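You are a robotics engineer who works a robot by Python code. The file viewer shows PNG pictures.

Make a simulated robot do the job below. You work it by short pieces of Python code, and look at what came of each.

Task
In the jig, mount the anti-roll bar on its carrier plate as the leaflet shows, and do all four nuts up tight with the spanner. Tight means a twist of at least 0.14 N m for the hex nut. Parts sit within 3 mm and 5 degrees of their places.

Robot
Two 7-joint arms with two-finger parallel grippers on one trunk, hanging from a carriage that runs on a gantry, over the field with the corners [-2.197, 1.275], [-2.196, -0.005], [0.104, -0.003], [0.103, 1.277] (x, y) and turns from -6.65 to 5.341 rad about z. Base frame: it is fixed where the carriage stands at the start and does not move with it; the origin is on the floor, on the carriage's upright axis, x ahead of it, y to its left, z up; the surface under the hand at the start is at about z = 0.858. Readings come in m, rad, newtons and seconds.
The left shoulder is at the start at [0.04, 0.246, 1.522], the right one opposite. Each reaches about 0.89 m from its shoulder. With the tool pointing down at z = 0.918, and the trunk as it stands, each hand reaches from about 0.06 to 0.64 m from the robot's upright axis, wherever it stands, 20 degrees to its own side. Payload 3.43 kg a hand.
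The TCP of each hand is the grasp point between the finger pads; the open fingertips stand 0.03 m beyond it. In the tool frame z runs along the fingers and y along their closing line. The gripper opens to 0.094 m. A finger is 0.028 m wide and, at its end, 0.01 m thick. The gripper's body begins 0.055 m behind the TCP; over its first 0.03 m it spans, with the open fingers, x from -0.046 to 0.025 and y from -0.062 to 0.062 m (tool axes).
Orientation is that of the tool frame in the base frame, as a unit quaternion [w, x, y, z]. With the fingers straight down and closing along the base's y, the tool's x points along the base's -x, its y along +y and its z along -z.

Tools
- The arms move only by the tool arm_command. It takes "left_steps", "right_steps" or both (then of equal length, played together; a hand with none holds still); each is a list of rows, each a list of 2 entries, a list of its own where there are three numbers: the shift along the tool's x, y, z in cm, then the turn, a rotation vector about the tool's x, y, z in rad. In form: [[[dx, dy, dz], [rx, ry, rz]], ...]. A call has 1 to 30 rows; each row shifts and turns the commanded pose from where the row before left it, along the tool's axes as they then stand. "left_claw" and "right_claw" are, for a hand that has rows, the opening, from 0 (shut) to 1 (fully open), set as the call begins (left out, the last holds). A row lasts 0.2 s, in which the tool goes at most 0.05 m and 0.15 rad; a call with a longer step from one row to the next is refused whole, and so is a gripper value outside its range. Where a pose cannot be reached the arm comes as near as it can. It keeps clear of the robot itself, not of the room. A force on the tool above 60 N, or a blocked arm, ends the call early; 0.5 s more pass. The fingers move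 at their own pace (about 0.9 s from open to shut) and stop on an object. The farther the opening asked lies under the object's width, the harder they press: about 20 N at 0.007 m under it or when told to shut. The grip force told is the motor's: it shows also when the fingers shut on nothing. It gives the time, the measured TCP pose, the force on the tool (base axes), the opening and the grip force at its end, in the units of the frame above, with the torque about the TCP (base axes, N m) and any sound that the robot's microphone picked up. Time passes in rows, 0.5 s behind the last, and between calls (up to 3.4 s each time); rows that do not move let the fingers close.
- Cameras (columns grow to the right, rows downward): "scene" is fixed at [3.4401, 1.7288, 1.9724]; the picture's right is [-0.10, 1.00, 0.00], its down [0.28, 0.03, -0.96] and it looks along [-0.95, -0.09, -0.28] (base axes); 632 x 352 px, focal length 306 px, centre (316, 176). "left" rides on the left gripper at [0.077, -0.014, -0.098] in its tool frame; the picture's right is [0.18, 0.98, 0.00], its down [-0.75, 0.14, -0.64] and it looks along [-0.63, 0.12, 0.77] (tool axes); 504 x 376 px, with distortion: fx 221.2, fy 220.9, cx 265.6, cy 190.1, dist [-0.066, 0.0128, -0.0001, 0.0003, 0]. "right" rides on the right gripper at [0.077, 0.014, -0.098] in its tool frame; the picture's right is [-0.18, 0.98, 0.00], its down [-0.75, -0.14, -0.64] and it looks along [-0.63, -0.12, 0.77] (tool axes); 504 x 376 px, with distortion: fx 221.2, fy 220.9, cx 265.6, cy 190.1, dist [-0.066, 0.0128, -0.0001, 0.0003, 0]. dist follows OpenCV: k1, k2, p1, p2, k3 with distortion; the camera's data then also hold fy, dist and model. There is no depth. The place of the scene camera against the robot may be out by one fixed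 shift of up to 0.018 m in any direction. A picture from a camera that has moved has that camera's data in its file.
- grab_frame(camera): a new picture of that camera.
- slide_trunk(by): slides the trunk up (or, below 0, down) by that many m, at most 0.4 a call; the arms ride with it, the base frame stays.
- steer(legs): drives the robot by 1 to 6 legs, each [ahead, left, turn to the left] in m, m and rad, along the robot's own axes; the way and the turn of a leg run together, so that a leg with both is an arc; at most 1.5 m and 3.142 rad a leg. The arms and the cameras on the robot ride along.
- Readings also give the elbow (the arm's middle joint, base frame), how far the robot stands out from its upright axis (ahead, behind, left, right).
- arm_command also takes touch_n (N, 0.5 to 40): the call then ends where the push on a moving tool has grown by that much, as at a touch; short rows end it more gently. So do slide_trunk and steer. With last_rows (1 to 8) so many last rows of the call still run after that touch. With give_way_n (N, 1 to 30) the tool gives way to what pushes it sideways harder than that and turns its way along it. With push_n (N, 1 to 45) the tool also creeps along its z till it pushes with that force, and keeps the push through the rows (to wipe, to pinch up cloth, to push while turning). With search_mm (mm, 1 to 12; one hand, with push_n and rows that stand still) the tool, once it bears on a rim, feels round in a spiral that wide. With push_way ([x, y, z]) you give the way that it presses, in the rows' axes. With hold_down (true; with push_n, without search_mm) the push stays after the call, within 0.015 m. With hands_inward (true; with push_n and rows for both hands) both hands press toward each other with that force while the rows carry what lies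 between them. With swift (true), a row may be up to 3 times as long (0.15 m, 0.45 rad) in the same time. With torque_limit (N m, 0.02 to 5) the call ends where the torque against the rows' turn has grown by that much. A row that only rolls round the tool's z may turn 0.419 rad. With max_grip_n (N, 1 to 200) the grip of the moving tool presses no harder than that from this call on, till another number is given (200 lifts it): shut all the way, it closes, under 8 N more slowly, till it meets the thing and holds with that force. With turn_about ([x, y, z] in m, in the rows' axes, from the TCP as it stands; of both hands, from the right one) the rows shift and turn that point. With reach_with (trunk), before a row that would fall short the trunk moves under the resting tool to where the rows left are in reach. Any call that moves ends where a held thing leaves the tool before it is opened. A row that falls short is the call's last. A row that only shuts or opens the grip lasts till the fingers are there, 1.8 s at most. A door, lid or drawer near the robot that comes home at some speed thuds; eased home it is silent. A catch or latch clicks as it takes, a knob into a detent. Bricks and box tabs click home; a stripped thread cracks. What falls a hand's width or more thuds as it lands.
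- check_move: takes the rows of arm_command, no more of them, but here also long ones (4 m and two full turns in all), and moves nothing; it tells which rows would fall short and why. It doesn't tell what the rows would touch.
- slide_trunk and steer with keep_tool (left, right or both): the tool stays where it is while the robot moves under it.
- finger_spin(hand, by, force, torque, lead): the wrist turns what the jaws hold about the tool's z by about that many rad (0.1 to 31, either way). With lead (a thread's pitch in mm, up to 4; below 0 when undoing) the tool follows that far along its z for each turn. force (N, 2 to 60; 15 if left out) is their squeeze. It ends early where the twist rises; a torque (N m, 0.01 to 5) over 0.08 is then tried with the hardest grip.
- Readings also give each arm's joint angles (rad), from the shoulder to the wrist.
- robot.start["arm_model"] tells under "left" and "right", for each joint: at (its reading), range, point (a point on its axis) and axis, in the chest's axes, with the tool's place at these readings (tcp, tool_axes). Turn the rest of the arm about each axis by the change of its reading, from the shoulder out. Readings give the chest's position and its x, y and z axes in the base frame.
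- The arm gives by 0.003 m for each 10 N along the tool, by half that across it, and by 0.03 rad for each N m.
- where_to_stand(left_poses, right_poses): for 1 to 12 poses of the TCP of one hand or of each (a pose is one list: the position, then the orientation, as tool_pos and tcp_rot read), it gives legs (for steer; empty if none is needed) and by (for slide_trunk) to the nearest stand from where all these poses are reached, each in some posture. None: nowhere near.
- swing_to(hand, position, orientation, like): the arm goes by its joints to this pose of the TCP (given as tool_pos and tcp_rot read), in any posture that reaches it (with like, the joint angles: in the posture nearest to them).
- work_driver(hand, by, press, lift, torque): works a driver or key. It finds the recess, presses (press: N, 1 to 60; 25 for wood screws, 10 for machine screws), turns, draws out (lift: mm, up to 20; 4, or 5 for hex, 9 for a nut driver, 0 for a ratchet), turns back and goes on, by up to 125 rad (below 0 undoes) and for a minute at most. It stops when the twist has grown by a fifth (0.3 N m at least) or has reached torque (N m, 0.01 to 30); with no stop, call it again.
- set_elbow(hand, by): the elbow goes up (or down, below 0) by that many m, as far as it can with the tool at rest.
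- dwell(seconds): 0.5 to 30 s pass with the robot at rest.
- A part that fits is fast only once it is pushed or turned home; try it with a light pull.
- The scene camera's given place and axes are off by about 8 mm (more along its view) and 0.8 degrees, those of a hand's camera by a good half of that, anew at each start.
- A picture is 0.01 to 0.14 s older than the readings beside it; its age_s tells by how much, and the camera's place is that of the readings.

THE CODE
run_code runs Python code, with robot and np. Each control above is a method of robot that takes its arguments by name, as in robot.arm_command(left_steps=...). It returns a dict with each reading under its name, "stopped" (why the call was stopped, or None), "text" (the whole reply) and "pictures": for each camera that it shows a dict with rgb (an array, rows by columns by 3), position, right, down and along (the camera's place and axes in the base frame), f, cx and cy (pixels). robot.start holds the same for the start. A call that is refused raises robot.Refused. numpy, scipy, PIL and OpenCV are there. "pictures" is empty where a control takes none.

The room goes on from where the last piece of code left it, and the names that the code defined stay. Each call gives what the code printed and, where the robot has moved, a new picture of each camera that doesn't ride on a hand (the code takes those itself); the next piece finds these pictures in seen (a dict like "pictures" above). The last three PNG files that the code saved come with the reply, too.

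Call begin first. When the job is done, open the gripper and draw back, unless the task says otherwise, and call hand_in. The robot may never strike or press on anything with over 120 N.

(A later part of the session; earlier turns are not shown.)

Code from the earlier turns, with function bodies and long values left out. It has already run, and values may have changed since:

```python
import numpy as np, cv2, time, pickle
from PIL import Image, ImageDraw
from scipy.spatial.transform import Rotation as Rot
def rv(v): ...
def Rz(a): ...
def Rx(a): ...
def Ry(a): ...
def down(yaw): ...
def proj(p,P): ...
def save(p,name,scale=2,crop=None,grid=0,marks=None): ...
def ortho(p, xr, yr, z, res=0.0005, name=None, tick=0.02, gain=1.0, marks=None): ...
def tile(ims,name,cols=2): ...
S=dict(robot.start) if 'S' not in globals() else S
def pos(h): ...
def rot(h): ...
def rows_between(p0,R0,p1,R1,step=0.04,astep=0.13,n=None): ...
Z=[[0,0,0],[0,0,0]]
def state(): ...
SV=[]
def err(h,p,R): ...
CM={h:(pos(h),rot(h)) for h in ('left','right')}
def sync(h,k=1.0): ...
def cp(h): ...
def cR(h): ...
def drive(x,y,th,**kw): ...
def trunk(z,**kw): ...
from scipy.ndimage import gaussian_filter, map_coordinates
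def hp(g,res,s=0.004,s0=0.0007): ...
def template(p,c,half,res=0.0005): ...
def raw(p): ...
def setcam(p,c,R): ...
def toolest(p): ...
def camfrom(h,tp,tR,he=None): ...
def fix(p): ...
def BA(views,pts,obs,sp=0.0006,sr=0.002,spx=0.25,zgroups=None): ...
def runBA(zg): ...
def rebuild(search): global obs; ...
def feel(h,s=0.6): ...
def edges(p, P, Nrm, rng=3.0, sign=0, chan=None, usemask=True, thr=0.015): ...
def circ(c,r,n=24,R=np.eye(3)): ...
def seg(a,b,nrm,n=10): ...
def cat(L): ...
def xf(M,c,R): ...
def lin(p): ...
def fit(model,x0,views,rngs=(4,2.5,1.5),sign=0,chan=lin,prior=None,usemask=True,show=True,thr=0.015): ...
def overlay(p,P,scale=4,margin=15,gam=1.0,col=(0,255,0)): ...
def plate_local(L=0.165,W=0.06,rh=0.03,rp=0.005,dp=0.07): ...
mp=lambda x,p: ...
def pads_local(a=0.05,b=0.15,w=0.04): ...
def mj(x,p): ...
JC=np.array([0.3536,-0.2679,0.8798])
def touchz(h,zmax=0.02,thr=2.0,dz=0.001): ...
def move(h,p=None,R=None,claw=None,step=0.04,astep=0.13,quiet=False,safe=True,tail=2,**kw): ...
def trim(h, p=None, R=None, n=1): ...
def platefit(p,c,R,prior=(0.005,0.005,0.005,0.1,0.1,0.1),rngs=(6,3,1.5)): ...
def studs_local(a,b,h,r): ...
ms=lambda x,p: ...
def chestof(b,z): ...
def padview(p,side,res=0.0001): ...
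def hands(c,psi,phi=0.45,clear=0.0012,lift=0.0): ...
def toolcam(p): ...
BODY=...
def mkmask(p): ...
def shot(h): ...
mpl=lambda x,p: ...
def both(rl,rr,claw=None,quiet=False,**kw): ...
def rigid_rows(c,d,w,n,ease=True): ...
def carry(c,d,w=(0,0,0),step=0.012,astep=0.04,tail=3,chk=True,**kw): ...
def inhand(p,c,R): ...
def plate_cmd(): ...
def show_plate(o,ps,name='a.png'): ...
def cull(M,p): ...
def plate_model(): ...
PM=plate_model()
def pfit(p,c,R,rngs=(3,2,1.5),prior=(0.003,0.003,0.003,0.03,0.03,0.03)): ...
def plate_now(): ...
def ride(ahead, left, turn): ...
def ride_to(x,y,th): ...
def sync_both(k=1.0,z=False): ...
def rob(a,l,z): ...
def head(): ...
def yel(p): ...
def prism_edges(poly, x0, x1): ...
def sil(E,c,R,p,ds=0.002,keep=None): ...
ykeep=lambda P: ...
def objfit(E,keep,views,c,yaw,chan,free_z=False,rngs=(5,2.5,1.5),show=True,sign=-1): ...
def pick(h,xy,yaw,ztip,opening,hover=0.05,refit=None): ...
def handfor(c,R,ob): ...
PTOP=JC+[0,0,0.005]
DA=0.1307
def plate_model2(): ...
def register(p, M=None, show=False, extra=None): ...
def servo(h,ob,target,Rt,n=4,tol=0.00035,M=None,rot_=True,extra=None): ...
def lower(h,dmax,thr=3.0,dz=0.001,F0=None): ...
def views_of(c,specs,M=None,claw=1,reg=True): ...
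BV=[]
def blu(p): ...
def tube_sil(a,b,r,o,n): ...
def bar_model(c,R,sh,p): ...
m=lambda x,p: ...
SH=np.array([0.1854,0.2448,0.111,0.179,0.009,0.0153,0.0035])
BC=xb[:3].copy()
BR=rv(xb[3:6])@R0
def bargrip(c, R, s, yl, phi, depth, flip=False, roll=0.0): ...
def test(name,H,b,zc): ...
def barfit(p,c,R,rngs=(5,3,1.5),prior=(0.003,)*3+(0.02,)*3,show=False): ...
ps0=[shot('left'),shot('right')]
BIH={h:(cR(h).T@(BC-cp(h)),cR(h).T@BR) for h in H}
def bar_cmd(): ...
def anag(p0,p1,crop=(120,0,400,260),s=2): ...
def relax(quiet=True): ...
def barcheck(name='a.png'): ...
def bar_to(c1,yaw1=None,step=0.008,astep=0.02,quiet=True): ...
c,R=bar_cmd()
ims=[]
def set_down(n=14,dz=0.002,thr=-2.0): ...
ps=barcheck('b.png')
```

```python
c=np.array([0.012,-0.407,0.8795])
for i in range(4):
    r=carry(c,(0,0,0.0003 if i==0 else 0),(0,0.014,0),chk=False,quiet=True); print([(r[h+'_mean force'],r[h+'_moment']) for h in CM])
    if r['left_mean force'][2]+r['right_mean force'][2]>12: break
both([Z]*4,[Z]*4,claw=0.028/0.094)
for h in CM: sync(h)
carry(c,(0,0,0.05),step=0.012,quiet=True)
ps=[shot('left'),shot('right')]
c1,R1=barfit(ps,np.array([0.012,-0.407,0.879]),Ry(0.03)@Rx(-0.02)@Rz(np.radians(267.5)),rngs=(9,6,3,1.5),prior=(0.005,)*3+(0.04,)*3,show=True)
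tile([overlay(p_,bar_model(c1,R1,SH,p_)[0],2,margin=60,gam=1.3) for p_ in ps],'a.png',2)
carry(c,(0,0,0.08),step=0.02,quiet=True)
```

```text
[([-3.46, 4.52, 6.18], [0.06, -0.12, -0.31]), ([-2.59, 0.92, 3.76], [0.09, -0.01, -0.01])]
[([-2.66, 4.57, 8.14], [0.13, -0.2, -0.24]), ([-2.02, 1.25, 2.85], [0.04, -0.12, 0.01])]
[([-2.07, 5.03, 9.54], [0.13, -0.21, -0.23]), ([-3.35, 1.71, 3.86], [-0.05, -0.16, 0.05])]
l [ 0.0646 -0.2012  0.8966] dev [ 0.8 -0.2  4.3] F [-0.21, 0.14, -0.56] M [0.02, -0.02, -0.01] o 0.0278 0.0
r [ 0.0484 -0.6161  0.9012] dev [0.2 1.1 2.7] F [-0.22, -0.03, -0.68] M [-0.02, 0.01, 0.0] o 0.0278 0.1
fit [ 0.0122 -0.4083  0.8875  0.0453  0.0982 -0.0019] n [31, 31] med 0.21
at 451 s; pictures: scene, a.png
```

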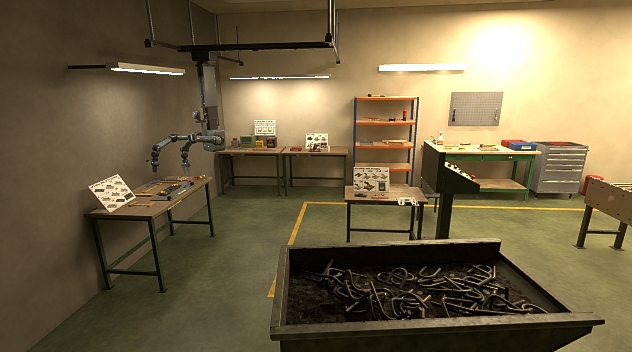

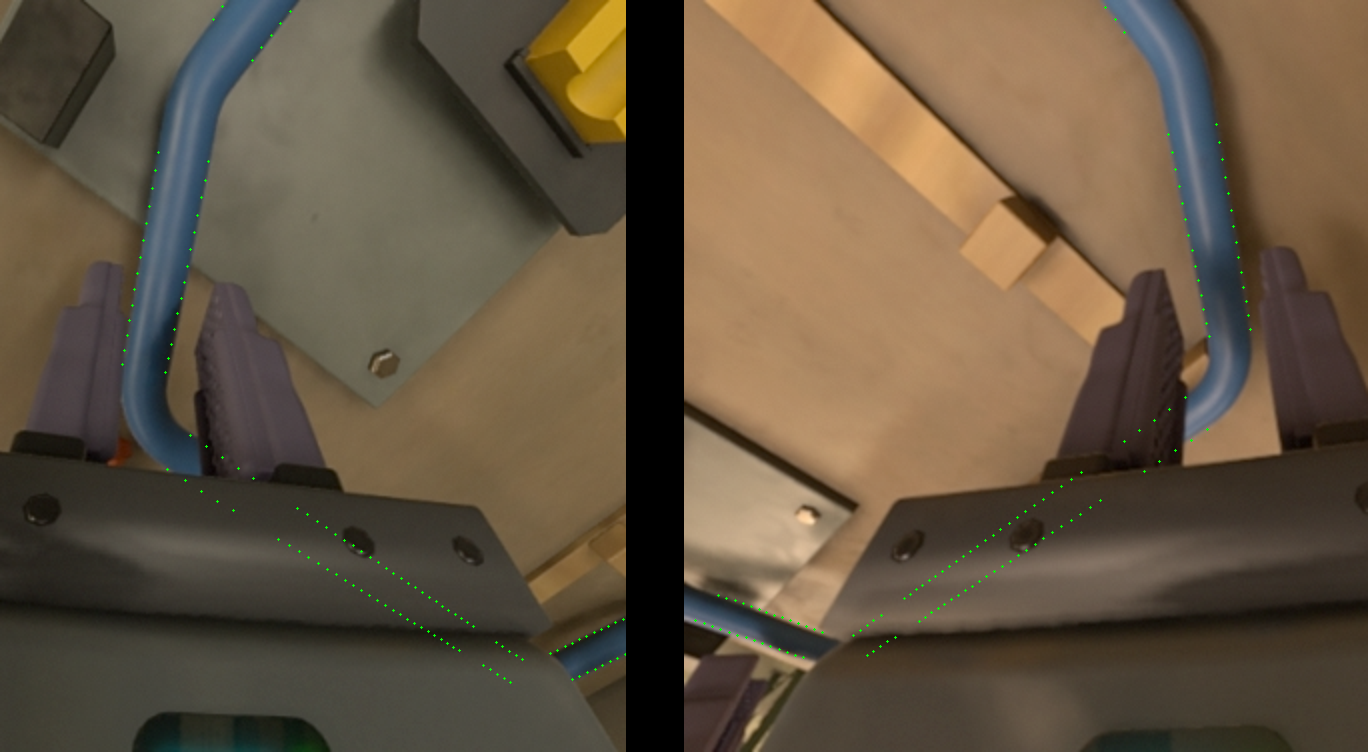

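```python
BC2,BR2=c1,R1
trunk(1.48)
move('left',rob(0.42,0.22,1.16),down(head()+np.pi),quiet=True,claw=1)
move('right',rob(0.36,-0.3,1.16),down(head()+np.pi),quiet=True,claw=1)
drive(0.1,0.01,-1.8); trunk(1.36)
bv=[]
for (x,y_,z,yaw,tilt) in [(0.10,-0.50,1.0,0.5,0.35),(0.12,-0.40,1.05,1.0,0.25),(0.13,-0.28,1.03,1.0,0.2)]:
    try:
        move('left',(x,y_,z),down(yaw*np.pi)@Ry(tilt),quiet=True); bv.append(shot('left'))
    except RuntimeError as e: print(e)
SH[4]=0.0092
BC2,BR2=barfit(bv,BC2,BR2,show=True,prior=(0.005,)*3+(0.04,)*3); print(BC2,BR2)
tile([overlay(p_,bar_model(BC2,BR2,SH,p_)[0],1,margin=200,gam=1.3) for p_ in bv],'a.png',3)
for ro in (-0.3,0.3):
    g=bargrip(BC2,BR2,1,0.0466,0,0.015,False,ro); print(ro,g[0],g[1][:,2])
g=bargrip(BC2,BR2,-1,0.0466,0,0.018,True); print(g[0],g[1][:,2])
```

```text
chest [-0.3091, 0.0053, 1.4785]
base [0.1056, 0.0085, -1.799]
chest [0.1029, 0.0096, 1.3598]
fit [ 0.0129 -0.408   0.887   0.0005  0.0075 -0.0021] n [48, 137, 97] med 0.32
[ 0.0129 -0.408   0.887 ] [[-0.0471  0.9897  0.1352]
 [-0.9987 -0.044  -0.026 ]
 [-0.0198 -0.1362  0.9905]]
-0.3 [ 0.0533 -0.6166  0.8905] [-0.2794 -0.2292 -0.9324]
0.3 [ 0.0488 -0.6243  0.8909] [ 0.0211  0.279  -0.9601]
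[ 0.0706 -0.2003  0.8967] [-0.1352  0.026  -0.9905]
at 471 s; pictures: scene, a.png
```

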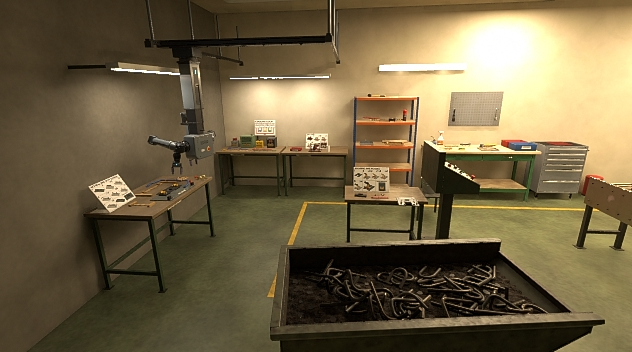

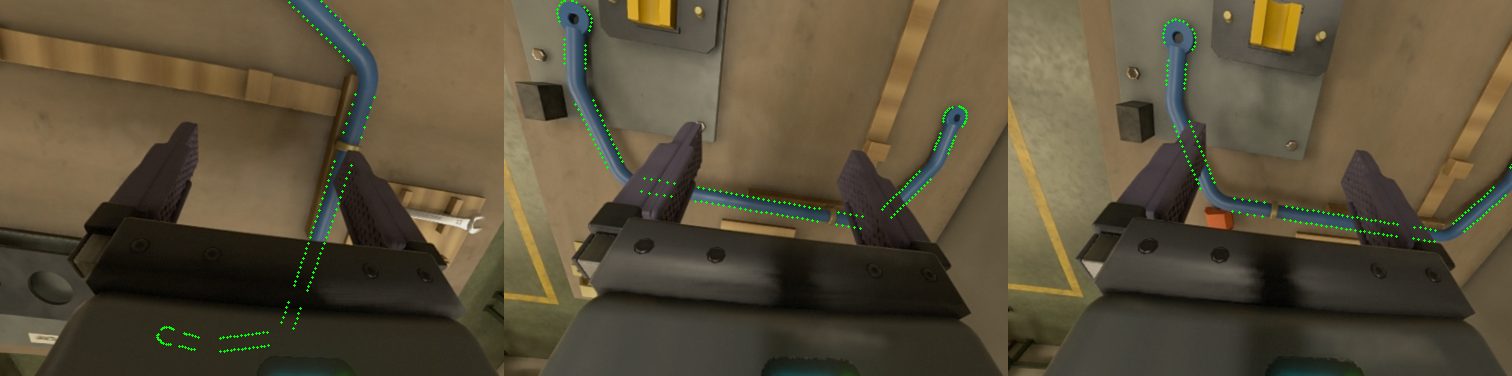

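```python
H={'left':bargrip(BC2,BR2,1,0.0466,0,0.016,False,-0.3),'right':bargrip(BC2,BR2,-1,0.0466,0,0.018,True)}
test('2 start',H,(0.103,0.01,-1.8),1.36)
for b in [(0.1,0.15,-1.15),(0.1,0.2,-1.1)]:
    test('2 end',{'left':bargrip(JC+[0,0,0.025],np.eye(3),1,0.0466,0,0.016,False,-0.3),'right':bargrip(JC+[0,0,0.025],np.eye(3),-1,0.0466,0,0.018,True)},b,1.36)
move('left',(0.12,-0.52,1.02),H['left'][1],claw=0.03/0.094,quiet=True)
for h in H:
    move(h,H[h][0]-0.08*H[h][1][:,2],H[h][1],claw=0.03/0.094,quiet=True); move(h,H[h][0]-0.035*H[h][1][:,2],quiet=True,step=0.02); trim(h)
state()
ps=[shot('left'),shot('right')]; ims=[]
for p_,s in zip(ps,(1,-1)):
    c,R=barfit(p_,BC2,BR2,show=True,prior=(0.002,)*3+(0.005,)*3); g=bargrip(c,R,s,0.0466,0,0.016,False,-0.3) if s>0 else bargrip(c,R,s,0.0466,0,0.018,True); print(g[0]-H[p_['cam']][0])
    ims.append(overlay(p_,bar_model(c,R,SH,p_)[0],2,margin=60,gam=1.3))
tile(ims,'a.png',2)
```

```text
2 start (0.103, 0.01, -1.8) 1.36  l [ 1.09  0.35 -1.42  1.05 -0.92 -0.34  0.2 ] e=0.000 m=0.54 r [ 1.41 -0.2  -2.15  1.9  -1.23 -0.26  1.44] e=0.000 m=0.20
2 end (0.1, 0.15, -1.15) 1.36  l [ 1.38  0.67 -1.88  1.57 -1.14 -0.45  1.55] e=0.000 m=0.33 r [ 1.47  0.44 -2.06  1.95 -1.1  -0.27 -0.18] e=0.000 m=0.36
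2 end (0.1, 0.2, -1.1) 1.36  l [ 1.37  0.47 -1.84  1.3  -1.14 -0.38  1.44] e=0.000 m=0.33 r [ 1.46  0.55 -2.02  1.87 -1.11 -0.23 -0.31] e=0.000 m=0.36
  (off by 0.0064 m 0.004 rad)
trim (array([ 3.2, -0.3,  0.2]), array([ 2.7,  1. , -0.1]))
trim (array([-1.1, -0.9, -1.8]), array([ 0. ,  1.3, -0.5]))
l p=[ 0.0647 -0.6094  0.9223] z=[-0.274 -0.228 -0.934] yaw=2.646 F=[0.3, -0.6, 0.5] M=[-0.02, -0.01, -0.04] open=0.0303 grip=0.1 t=481
   joints [1.513, 0.346, -2.124, 1.29, -0.66, -0.026, 0.71] elbow [0.349, -0.4218, 1.3242]
r p=[ 0.0745 -0.2022  0.9293] z=[-0.139  0.026 -0.99 ] yaw=0.440 F=[0.1, 0.1, -0.2] M=[0.01, -0.01, -0.02] open=0.0299 grip=0.0 t=481
   joints [1.511, -0.227, -2.103, 1.976, -1.234, -0.175, 1.515] elbow [-0.1219, -0.3128, 1.3226]
   base [0.1056, 0.0085, -1.797] chest [0.1031, 0.0092, 1.3578] out [0.646, 0.094, 0.42, 0.315]
fit [ 0.0129 -0.4078  0.8862 -0.0011 -0.0023 -0.0073] n [28] med 0.13
[-0.0016 -0.0001 -0.0005]
fit [ 0.014  -0.4079  0.8854  0.0028 -0.0016  0.0097] n [42] med 0.22
[-0.001   0.0006 -0.001 ]
at 481 s; pictures: scene, a.png
```

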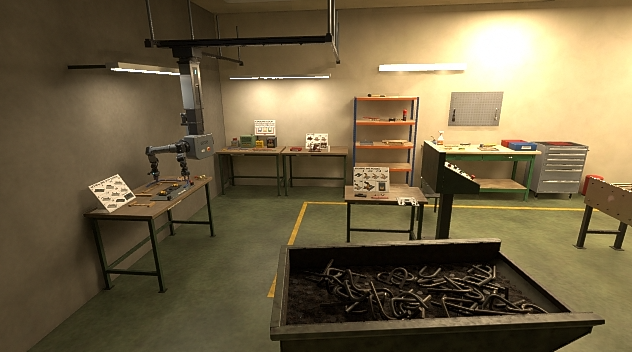

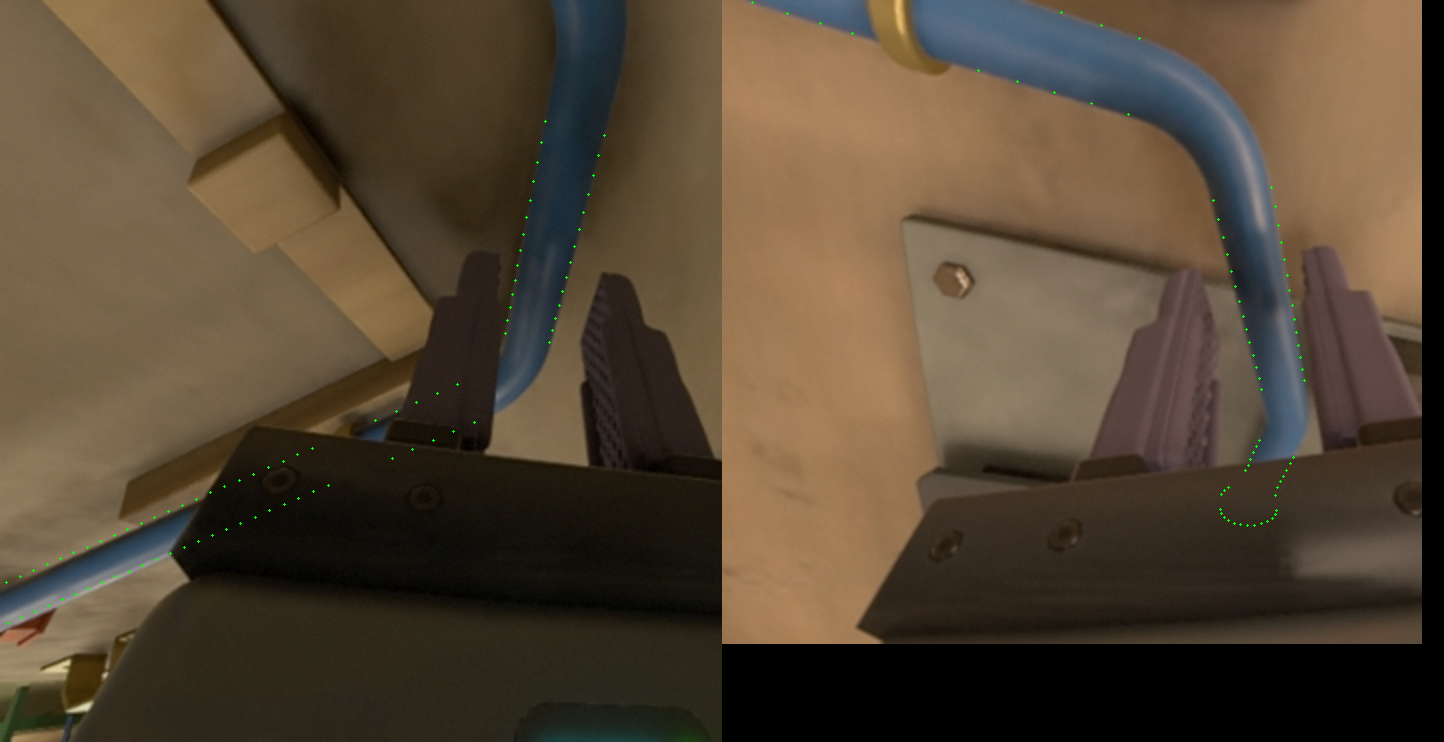

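```python
trim('left',H['left'][0]-0.03*H['left'][1][:,2]+[-0.001,0,0],n=2)
move('left',H['left'][0]+[-0.001,0,0],step=0.005,touch_n=3,safe=False)
move('right',H['right'][0]+[-0.0005,0.0005,0],step=0.005,touch_n=3,safe=False)
for h in CM: sync(h,0.5)
r=both([Z]*4,[Z]*4,claw=0,quiet=True); relax(False)
ps0=[shot('left'),shot('right')]
BIH={h:(cR(h).T@(BC2-cp(h)),cR(h).T@BR2) for h in H}
for dz in (0.005,0.008):
    carry(BC2,(0,0,dz),step=0.003,chk=False)
relax(); ps=barcheck()
```

```text
trim (array([-0.1, -0.4, -0.5]), array([0.2, 1.3, 0.2]))
l p=[ 0.0511 -0.6188  0.8878] z=[-0.282 -0.228 -0.932] yaw=2.650 F=[0.1, -0.1, 0.9] M=[0.02, -0.01, 0.0] open=0.0304 grip=0.1 t=484 {'left_mean force': [-0.29, 0.01, 0.69], 'right_mean force': [-0.09, -0.17, -0.08]}
r p=[ 0.0712 -0.1979  0.8962] z=[-0.139  0.026 -0.99 ] yaw=0.440 F=[0.1, 0.4, 0.1] M=[-0.01, 0.01, 0.02] open=0.0299 grip=0.1 t=486 {'left_mean force': [-0.21, -0.25, 0.29], 'right_mean force': [-0.29, -0.35, -0.54]}
relax F [[0.5, 3.1, 0.1], [0.9, -3.9, 0.2]] M [[0.01, -0.03, 0.02], [0.01, -0.01, 0.32]]
l [ 0.0536 -0.6163  0.8875] dev [ 2.   1.4 -0.9] F [-0.02, 2.49, 0.33] M [-0.05, 0.02, 0.01] o 0.0187 19.6
r [ 0.0709 -0.2003  0.8956] dev [ 0.1 -1.3 -0.8] F [1.47, -1.69, -0.17] M [0.02, -0.11, 0.06] o 0.0186 20.5
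l [ 0.0529 -0.6173  0.8916] dev [ 1.3  0.4 -1.8] F [-0.05, 1.28, -7.71] M [0.06, -0.02, -0.07] o 0.0187 20.6
r [ 0.0705 -0.1984  0.8991] dev [-0.3  0.6 -2.3] F [0.1, -1.37, -8.72] M [-0.03, 0.0, 0.09] o 0.0186 20.0
l [ 0.0528 -0.6166  0.9007] dev [ 1.2  1.1 -0.7] F [-0.36, 1.38, -8.64] M [-0.09, -0.05, 0.03] o 0.0187 20.5
r [ 0.0693 -0.1996  0.9087] dev [-1.5 -0.6 -0.7] F [0.07, -1.19, -8.24] M [-0.05, -0.01, 0.14] o 0.0186 19.2
relax F [[-0.4, 0.4, -8.7], [0.5, -0.2, -8.3]] M [[-0.06, 0.01, 0.05], [-0.03, -0.02, 0.17]]
at 495 s; pictures: scene, a.png
```

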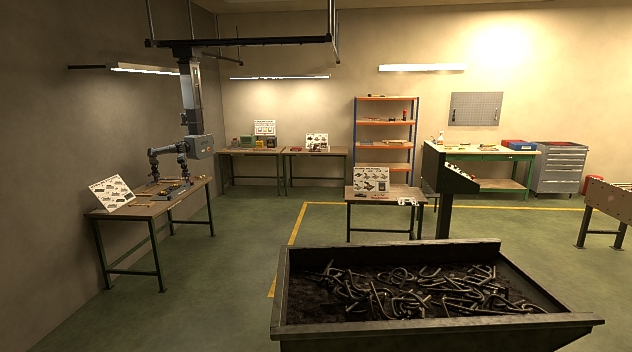

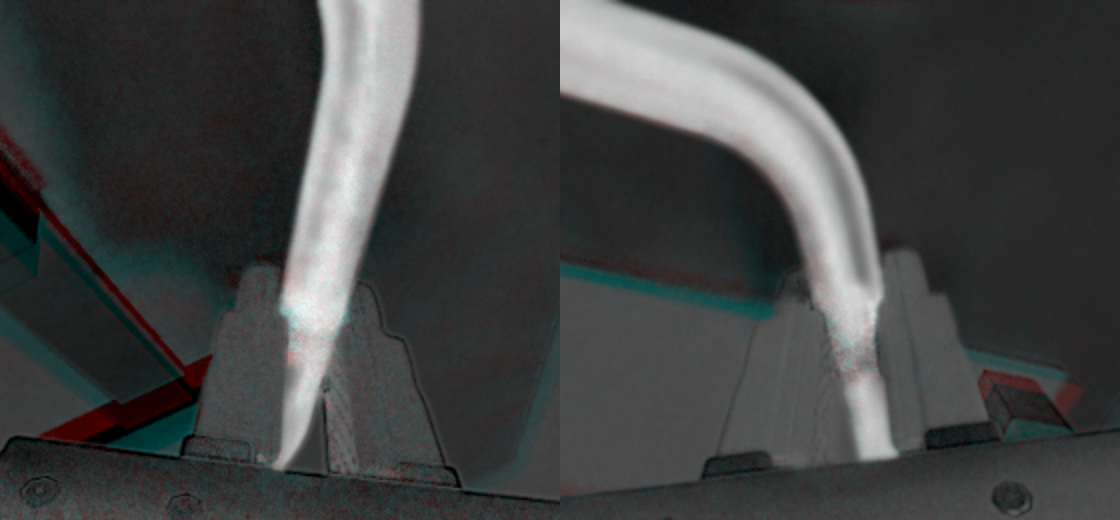

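```python
def yawsync():
    for h in CM:
        w=Rot.from_matrix(rot(h)@cR(h).T).as_rotvec(); CM[h]=(cp(h),rv([0,0,0.6*w[2]])@cR(h))
c,R=bar_cmd(); w=Rot.from_matrix(Rz(np.arctan2(R[1,0],R[0,0]))@R.T).as_rotvec()
carry(c,(0,0,0.95-c[2]),w,step=0.006,quiet=True); relax()
bar_to((0.02,-0.44,0.95),np.radians(300)); relax()
ride_to(0.098,0.09,-1.47); sync_both(); yawsync(); relax()
ps=barcheck(); print(bar_cmd()[0])
```

```text
relax F [[-0.5, 3.5, -8.6], [0.2, -3.4, -8.3]] M [[-0.0, 0.0, 0.0], [-0.05, 0.01, 0.14]]
bar [ 0.02 -0.44  0.95] 300.0 [1.541, 0.494, -2.014, 1.473, -1.014, -0.264, 1.229] [1.663, 0.25, -2.218, 2.229, -1.005, -0.29, 0.613]
relax F [[-0.0, 0.7, -8.3], [-0.1, -0.5, -8.4]] M [[-0.02, 0.0, -0.06], [0.01, -0.0, -0.17]]
base [ 0.093   0.0862 -1.483 ]
l [ 0.3434 -0.4681  0.9622] dev [6.6 2.4 0.2] F [-1.2, 1.7, -8.2]
r [ 0.0321 -0.1893  0.9612] dev [ 6.2  1.5 -0.5] F [0.7, -1.3, -7.5]
relax F [[-0.9, 1.1, -8.2], [0.9, -1.4, -8.6]] M [[0.01, 0.07, 0.0], [0.02, 0.0, -0.12]]
[ 0.1581 -0.3646  0.95  ]
at 515 s; pictures: scene, a.png
```

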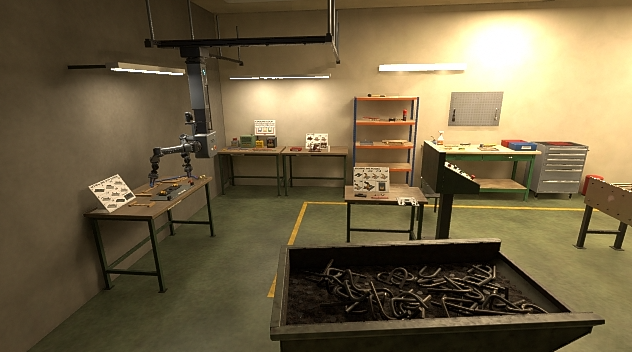

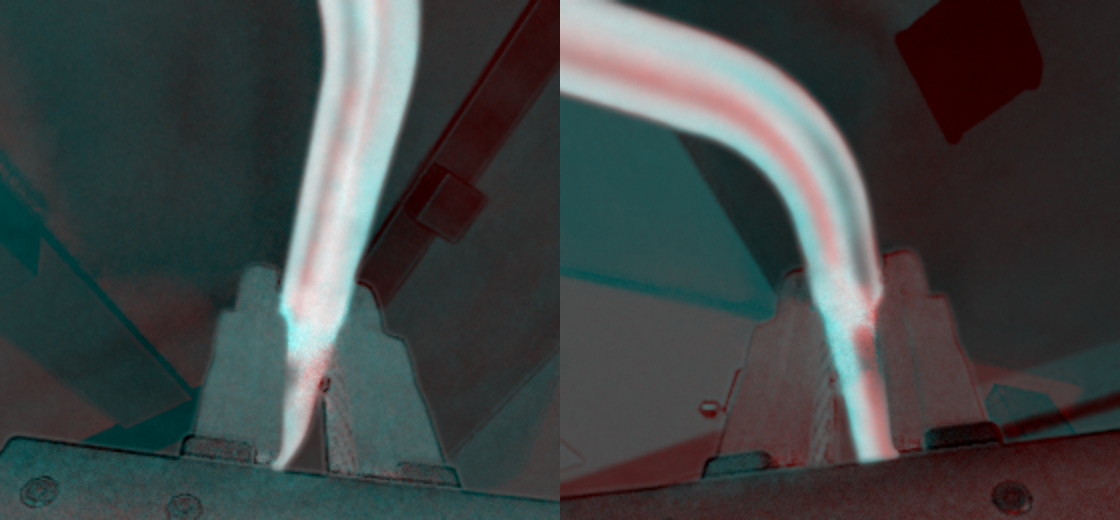

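```python
bar_to((0.20,-0.37,0.95),np.radians(340)); relax()
ride_to(0.098,0.17,-1.15); sync_both(); yawsync(); relax()
bar_to((JC[0],JC[1],0.95),0.0); relax()
bar_to((JC[0],JC[1],0.93),0.0); sync_both(); relax()
ps=barcheck('b.png'); c,R=bar_cmd(); ims=[]
c1,R1=barfit(ps,c,R,show=True,rngs=(8,5,3,1.5))
for p_ in ps:
    P=np.r_[bar_model(c1,R1,SH,p_)[0],xf(PM,PTOP,np.eye(3))[0]]
    ims.append(overlay(p_,P,2,margin=100,gam=1.3))
tile(ims,'a.png',2)
```

```text
bar [ 0.2  -0.37  0.95] 340.0000000000001 [1.555, 0.695, -2.023, 1.707, -1.129, -0.365, 1.639] [1.688, 0.36, -2.21, 2.096, -0.995, -0.188, 0.012]
relax F [[0.6, -0.1, -8.0], [-0.5, 0.2, -8.6]] M [[-0.12, 0.09, 0.0], [0.13, 0.01, -0.04]]
base [ 0.1005  0.1717 -1.147 ]
l [ 0.5559 -0.1853  0.9624] dev [-1.5 -2.4  0.4] F [1.0, -0.2, -7.7]
r [ 0.1388 -0.177   0.9613] dev [-0.7 -1.9 -0.4] F [-0.4, 0.0, -9.0]
relax F [[-0.2, -0.4, -8.0], [0.2, 0.6, -9.0]] M [[-0.11, 0.13, 0.1], [0.11, 0.09, 0.06]]
bar [ 0.3536 -0.2679  0.95  ] 3.733853058916747e-15 [1.538, 0.611, -1.998, 1.555, -1.133, -0.312, 1.6] [1.702, 0.394, -2.215, 1.991, -0.981, -0.117, -0.129]
relax F [[2.7, -0.2, -8.3], [-2.7, 0.2, -8.3]] M [[-0.02, 0.02, -0.01], [-0.02, 0.0, 0.08]]
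bar [ 0.3536 -0.2679  0.93  ] 2.6626418967721267e-14 [1.513, 0.604, -2.002, 1.532, -1.11, -0.321, 1.588] [1.642, 0.407, -2.182, 1.962, -1.009, -0.148, -0.161]
relax F [[-2.7, 0.1, -8.5], [2.5, 0.0, -8.5]] M [[-0.01, 0.01, 0.03], [-0.0, 0.02, 0.03]]
fit [ 0.3543 -0.2699  0.9298  0.0277  0.0143 -0.0043] n [11, 11] med 0.13
at 535 s; pictures: scene, b.png, a.png
```

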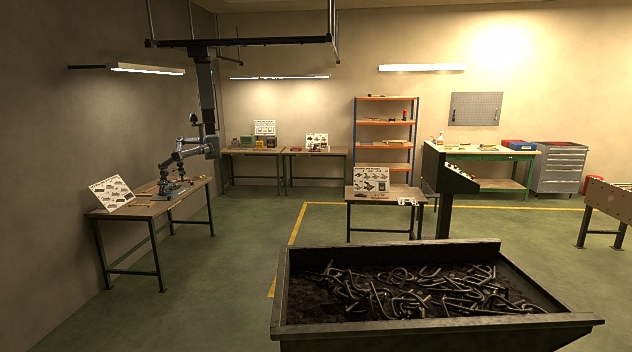

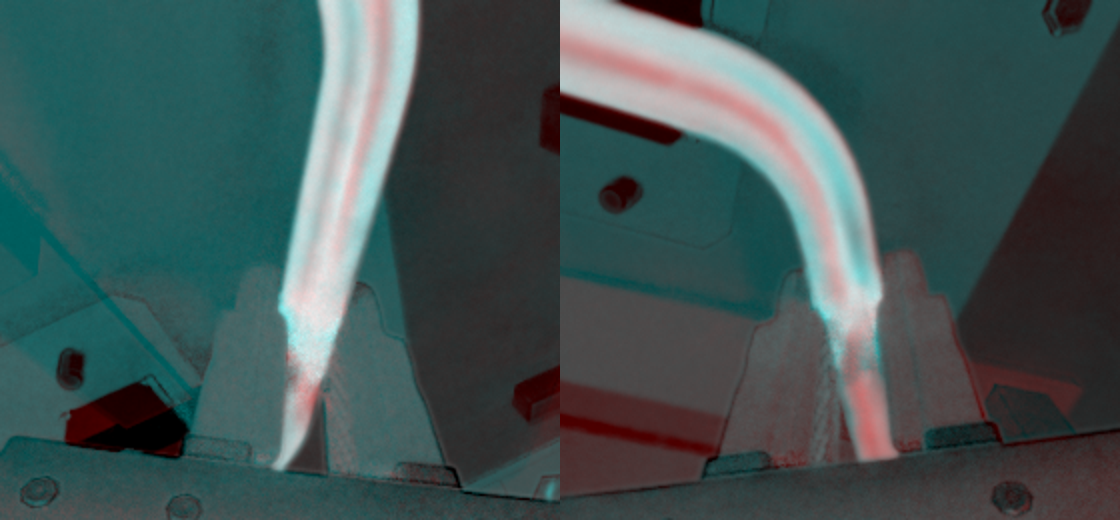

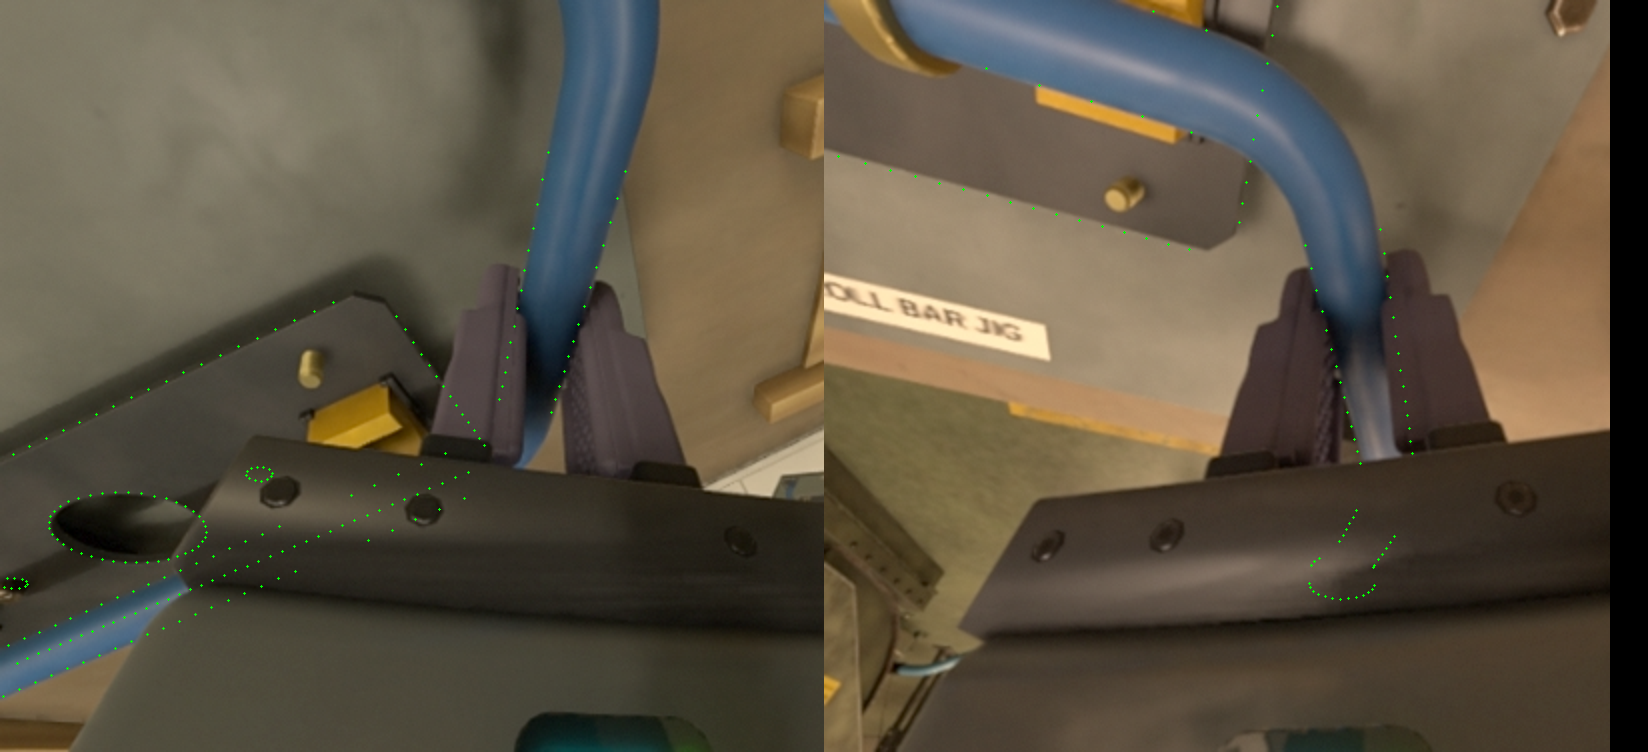

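```python
def gold(p):
    a=p['rgb'].astype(np.float32)+6; return (a[...,0]-a[...,2])/(a[...,2]+a[...,0])*2
# collars: where the blue stops along the bar's top line, in earlier pictures
def collar_profile(p,c,R,s):
    o=R.T@(p['position']-c); xs=s*np.arange(0.085,0.13,0.00025); v=np.array([0,o[1],o[2]]); v/=np.linalg.norm(v)
    uv=proj(p,(np.c_[xs,0*xs,0*xs]+0.0095*v)@R.T+c); g=map_coordinates(blu(p),[uv[:,1],uv[:,0]],order=1); t=0.5*(g.max()+g.min()); k=np.where(g<t)[0]
    return round(xs[k[0]],4),round(xs[k[-1]],4),'cam x %.3f'%o[0]
for p_ in (BV[0],BV[2],SV[3]):
    for s in (-1,1):
        c_,R_=barfit(p_,BC,BR,prior=(0.001,)*3+(0.003,)*3); print(s,collar_profile(p_,c_,R_,s))
for k,s in ((0,1),(1,-1)):
    ih=inhand(ps0[k],BC2,BR2); p_=ps[k]; c_=p_['ep']+p_['eR']@ih[0]; R_=p_['eR']@ih[1]
    print(p_['cam'],'seat point',c_+R_@[s*DA,0,0]-JC-[s*DA,0,0],'rot',Rot.from_matrix(R_).as_rotvec())
m=lambda x,p: bar_model(x[:3],rv(x[3:6]),SH,p)
for p_ in ps:
    mm=p_['mask'].copy(); p_['mask0']=mm; q=np.zeros_like(mm); cv2.fillPoly(q,[np.array(BODY[p_['cam']],np.int32)],1); q[135:260,215:330]=0; p_['mask']=q
x=fit(m,np.r_[c,0,0,0],ps,rngs=(8,5,3,1.5),sign=-1,chan=blu,prior=(0.002,)*3+(0.01,)*3,thr=0.04)
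```

```text
-1 (np.float64(-0.1023), np.float64(-0.1118), 'cam x 0.037')
1 (np.float64(0.1018), np.float64(0.1113), 'cam x 0.037')
-1 (np.float64(-0.102), np.float64(-0.111), 'cam x -0.072')
1 (np.float64(0.085), np.float64(0.0985), 'cam x -0.072')
-1 (np.float64(-0.102), np.float64(-0.1115), 'cam x -0.029')
1 (np.float64(0.1018), np.float64(0.1113), 'cam x -0.029')
left seat point [ 0.0004 -0.0023  0.0504] rot [ 0.004   0.0081 -0.0028]
right seat point [ 0.0012 -0.0008  0.0494] rot [0.0046 0.012  0.0006]
fit [ 0.3554 -0.269   0.9294  0.0029  0.0014 -0.0001] n [11, 12] med 0.20
at 535 s; pictures: none, as the robot has not moved
```

```python
carry(bar_cmd()[0],(-0.0012,0.0013,-0.010),(0,0,0.001),step=0.004,chk=False,quiet=True)
go={'left':1,'right':1}; adj={h:np.zeros(3) for h in CM}
for i in range(13):
    rows={h:rows_between(cp(h),cR(h),cp(h)+[0,0,-0.0015*go[h]]+adj[h],cR(h),n=1)+[Z]*3 for h in CM}
    r=both(rows['left'],rows['right'],quiet=True)
    F={h:np.array(r[h+'_mean force']) for h in CM}
    zc=[(pos(h)+rot(h)@BIH[h][0])[2] for h in CM]
    print(i,np.round(zc,4),[F[h].round(1).tolist() for h in CM])
    Ft=F['left']+F['right']
    adj={h:np.array([Ft[0]/2*(abs(Ft[0])>1.5),F[h][1]*(abs(F[h][1])>1.2),0])*0.00018 for h in CM}
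    go={h:int(F[h][2]<-1.5) for h in CM}
    if not any(go.values()): break
ps=barcheck('b.png'); tile([save(p_,None,2,crop=(0,0,400,260)) for p_ in ps],'a.png')
```

```text
0 [0.9211 0.9184] [[-0.5, -0.1, -8.3], [-0.0, 0.4, -8.7]]
1 [0.9189 0.9148] [[-2.0, -0.7, -8.5], [1.9, 0.0, -8.4]]
2 [0.917  0.9146] [[-2.4, -0.3, -8.9], [2.4, 0.0, -8.4]]
3 [0.9159 0.912 ] [[-1.4, -0.4, -8.6], [1.6, 0.3, -8.5]]
4 [0.9149 0.9128] [[-1.1, -0.4, -8.8], [1.9, 0.0, -7.9]]
5 [0.9129 0.9103] [[0.7, -0.4, -8.4], [-0.3, 0.1, -8.1]]
6 [0.9129 0.9088] [[-0.1, -0.6, -8.2], [0.2, 0.9, -8.4]]
7 [0.9102 0.9067] [[-1.2, 0.3, -8.8], [0.7, 0.5, -8.4]]
8 [0.9079 0.9066] [[-1.5, -0.2, -8.5], [1.4, 0.1, -8.5]]
9 [0.9064 0.9037] [[-1.3, -0.4, -8.0], [1.4, 0.6, -7.9]]
10 [0.9055 0.9033] [[0.5, -0.5, -8.1], [-0.6, -0.1, -5.2]]
11 [0.9049 0.9032] [[0.2, 0.5, -5.1], [-0.0, 0.5, -0.2]]
12 [0.9049 0.9031] [[-0.3, 2.4, 0.6], [0.4, 0.7, 0.8]]
at 548 s; pictures: scene, b.png, a.png
```

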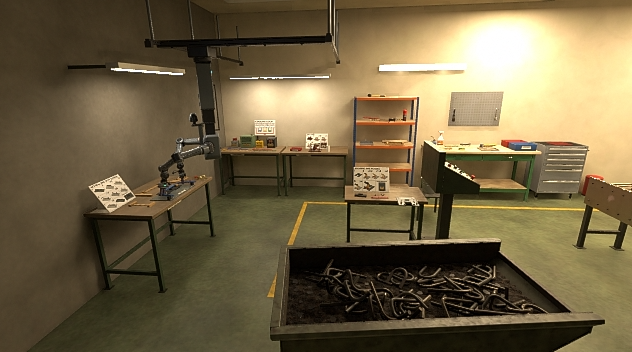

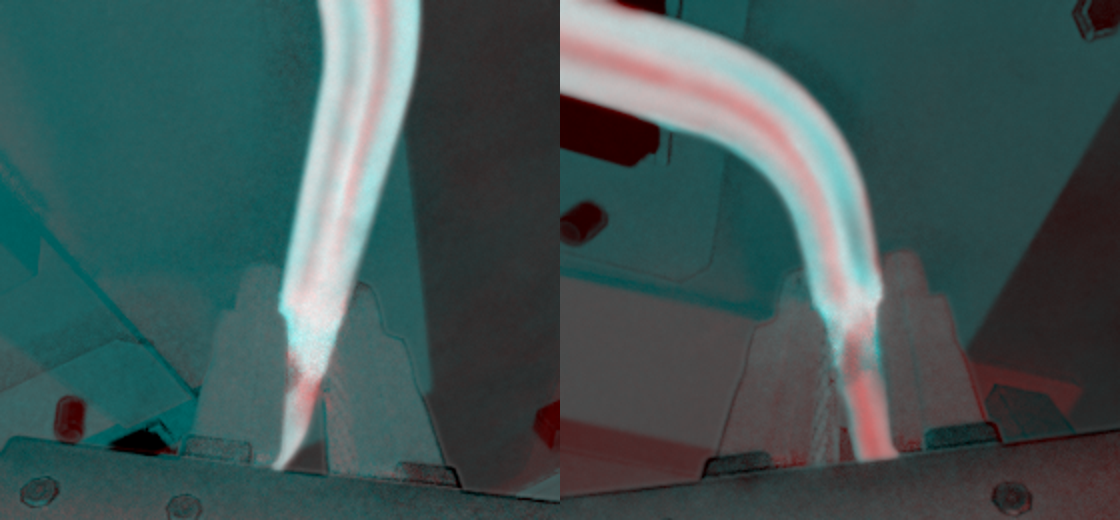

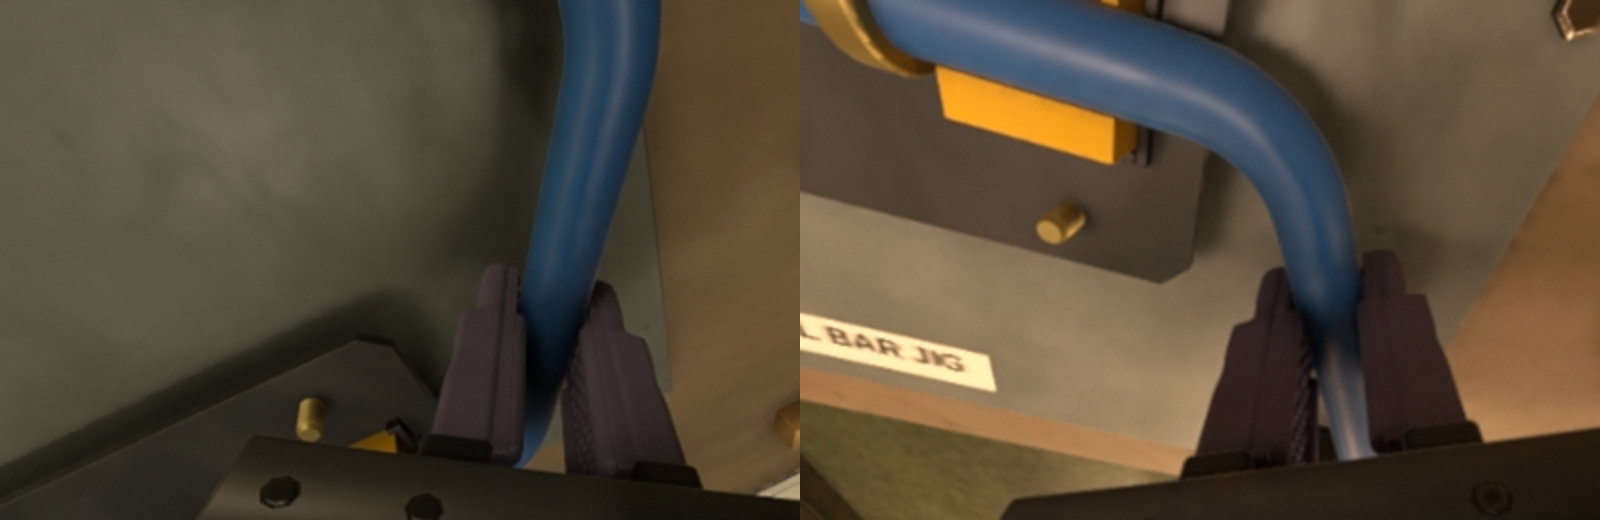

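```python
both([Z]*4,[Z]*4,claw=0.028/0.094,quiet=True)
for h in CM: sync(h)
both([[[0,0,-1.2],[0,0,0]]]*5+[Z],[[[0,0,-1.2],[0,0,0]]]*5+[Z],quiet=True)
trunk(1.50)
move('right',rob(0.30,-0.40,1.13),down(head()+np.pi),claw=1,quiet=True)
move('left',rob(0.42,0.2,1.13),down(head()+np.pi),claw=1,quiet=True)
drive(-0.1,0.05,-1.8)
bv=views_of(JC,[(0,0.07,1.08,0.5,0.2),(-0.14,0.05,1.0,0.5,0.1),(0.14,0.05,1.0,0.5,0.1)],reg=False)
c1,R1=barfit(bv,JC+[0,0,0.025],np.eye(3),show=True); print(c1-JC,Rot.from_matrix(R1).as_rotvec())
tile([save(p_,None,1) for p_ in bv],'a.png',3)
RV=views_of((0,0),[(-0.03,-0.22,0.96,0.5,0.1),(-0.03,-0.22,0.96,1.0,-0.1),(-0.17,-0.25,0.97,1.0,0.0),(-0.17,-0.25,0.97,0.5,0.0),(-0.14,-0.16,0.99,0.5,0.1),(-0.13,-0.16,0.99,1.0,0.0)],reg=False)
tile([ortho(p_,(-0.25,0.02),(-0.32,-0.08),0.87,0.00055,tick=0.02,gain=1.3) for p_ in RV],'b.png',3)
```

```text
chest [0.0998, 0.1722, 1.4973]
base [-0.1007, 0.0481, -1.812]
fit [ 0.3527 -0.2677  0.9053  0.0044 -0.0011  0.0057] n [159, 72, 74] med 0.20
[-0.0009  0.0002  0.0255] [ 0.0044 -0.0011  0.0057]
at 587 s; pictures: scene, a.png, b.png
```

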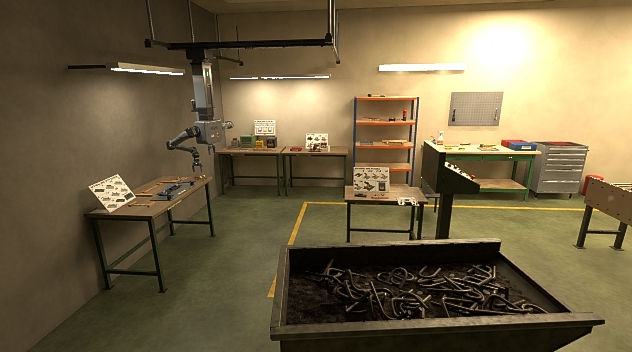

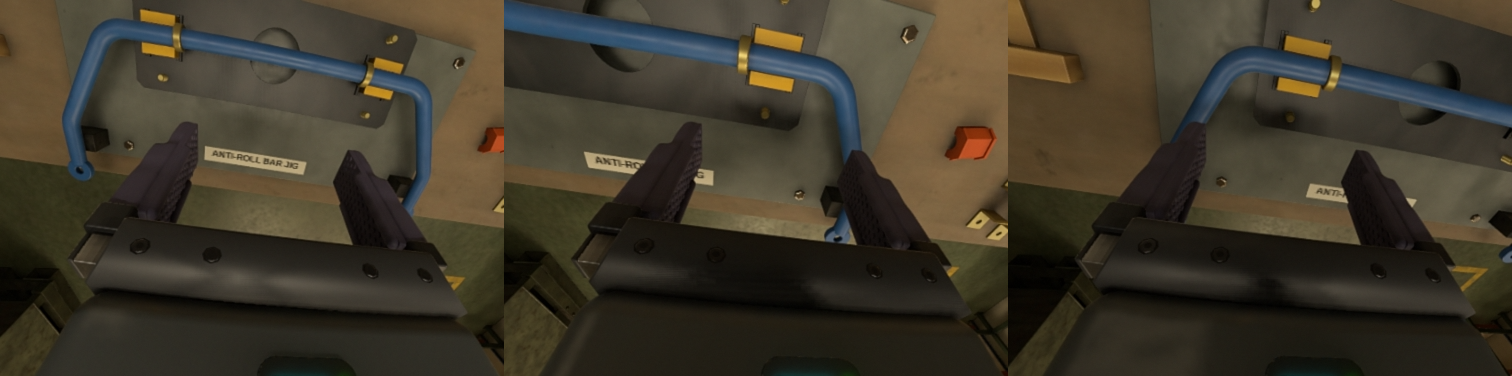

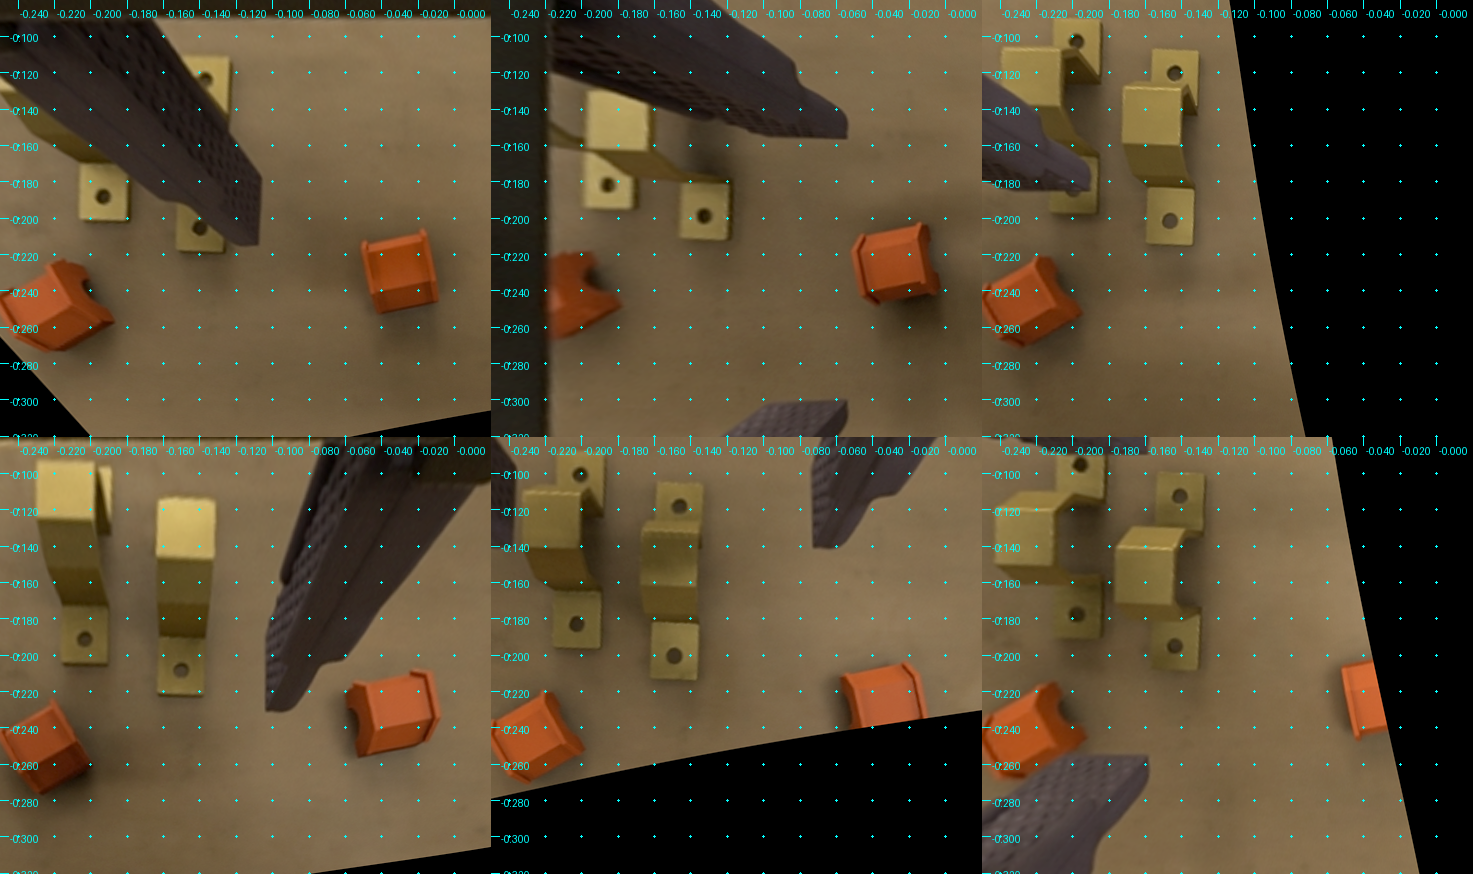

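```python
def zoom(p,c,half=40,s=6,gam=1.3,P=None):
    uv=proj(p,np.array(c,float)); x0=int(max(0,uv[0]-half)); y0=int(max(0,uv[1]-half))
    a=p['rgb'][y0:y0+2*half,x0:x0+2*half]; a=(255*(a/255.)**(1/gam)).astype(np.uint8)
    im=Image.fromarray(a); im=im.resize((im.width*s,im.height*s),Image.BICUBIC)
    if P is not None:
        d=ImageDraw.Draw(im)
        for u,v in proj(p,P):
            X=(u-x0+0.5)*s; Y=(v-y0+0.5)*s; d.ellipse([X-1,Y-1,X+1,Y+1],fill=(0,255,0))
    return im
tile([zoom(RV[k],c,45,5) for k,c in [(0,(-0.03,-0.228,0.86)),(1,(-0.03,-0.228,0.86)),(3,(-0.03,-0.228,0.86)),(2,(-0.225,-0.245,0.86)),(5,(-0.15,-0.16,0.87)),(1,(-0.15,-0.16,0.87))]],'a.png',3)
```

```text
at 587 s; pictures: a.png
```

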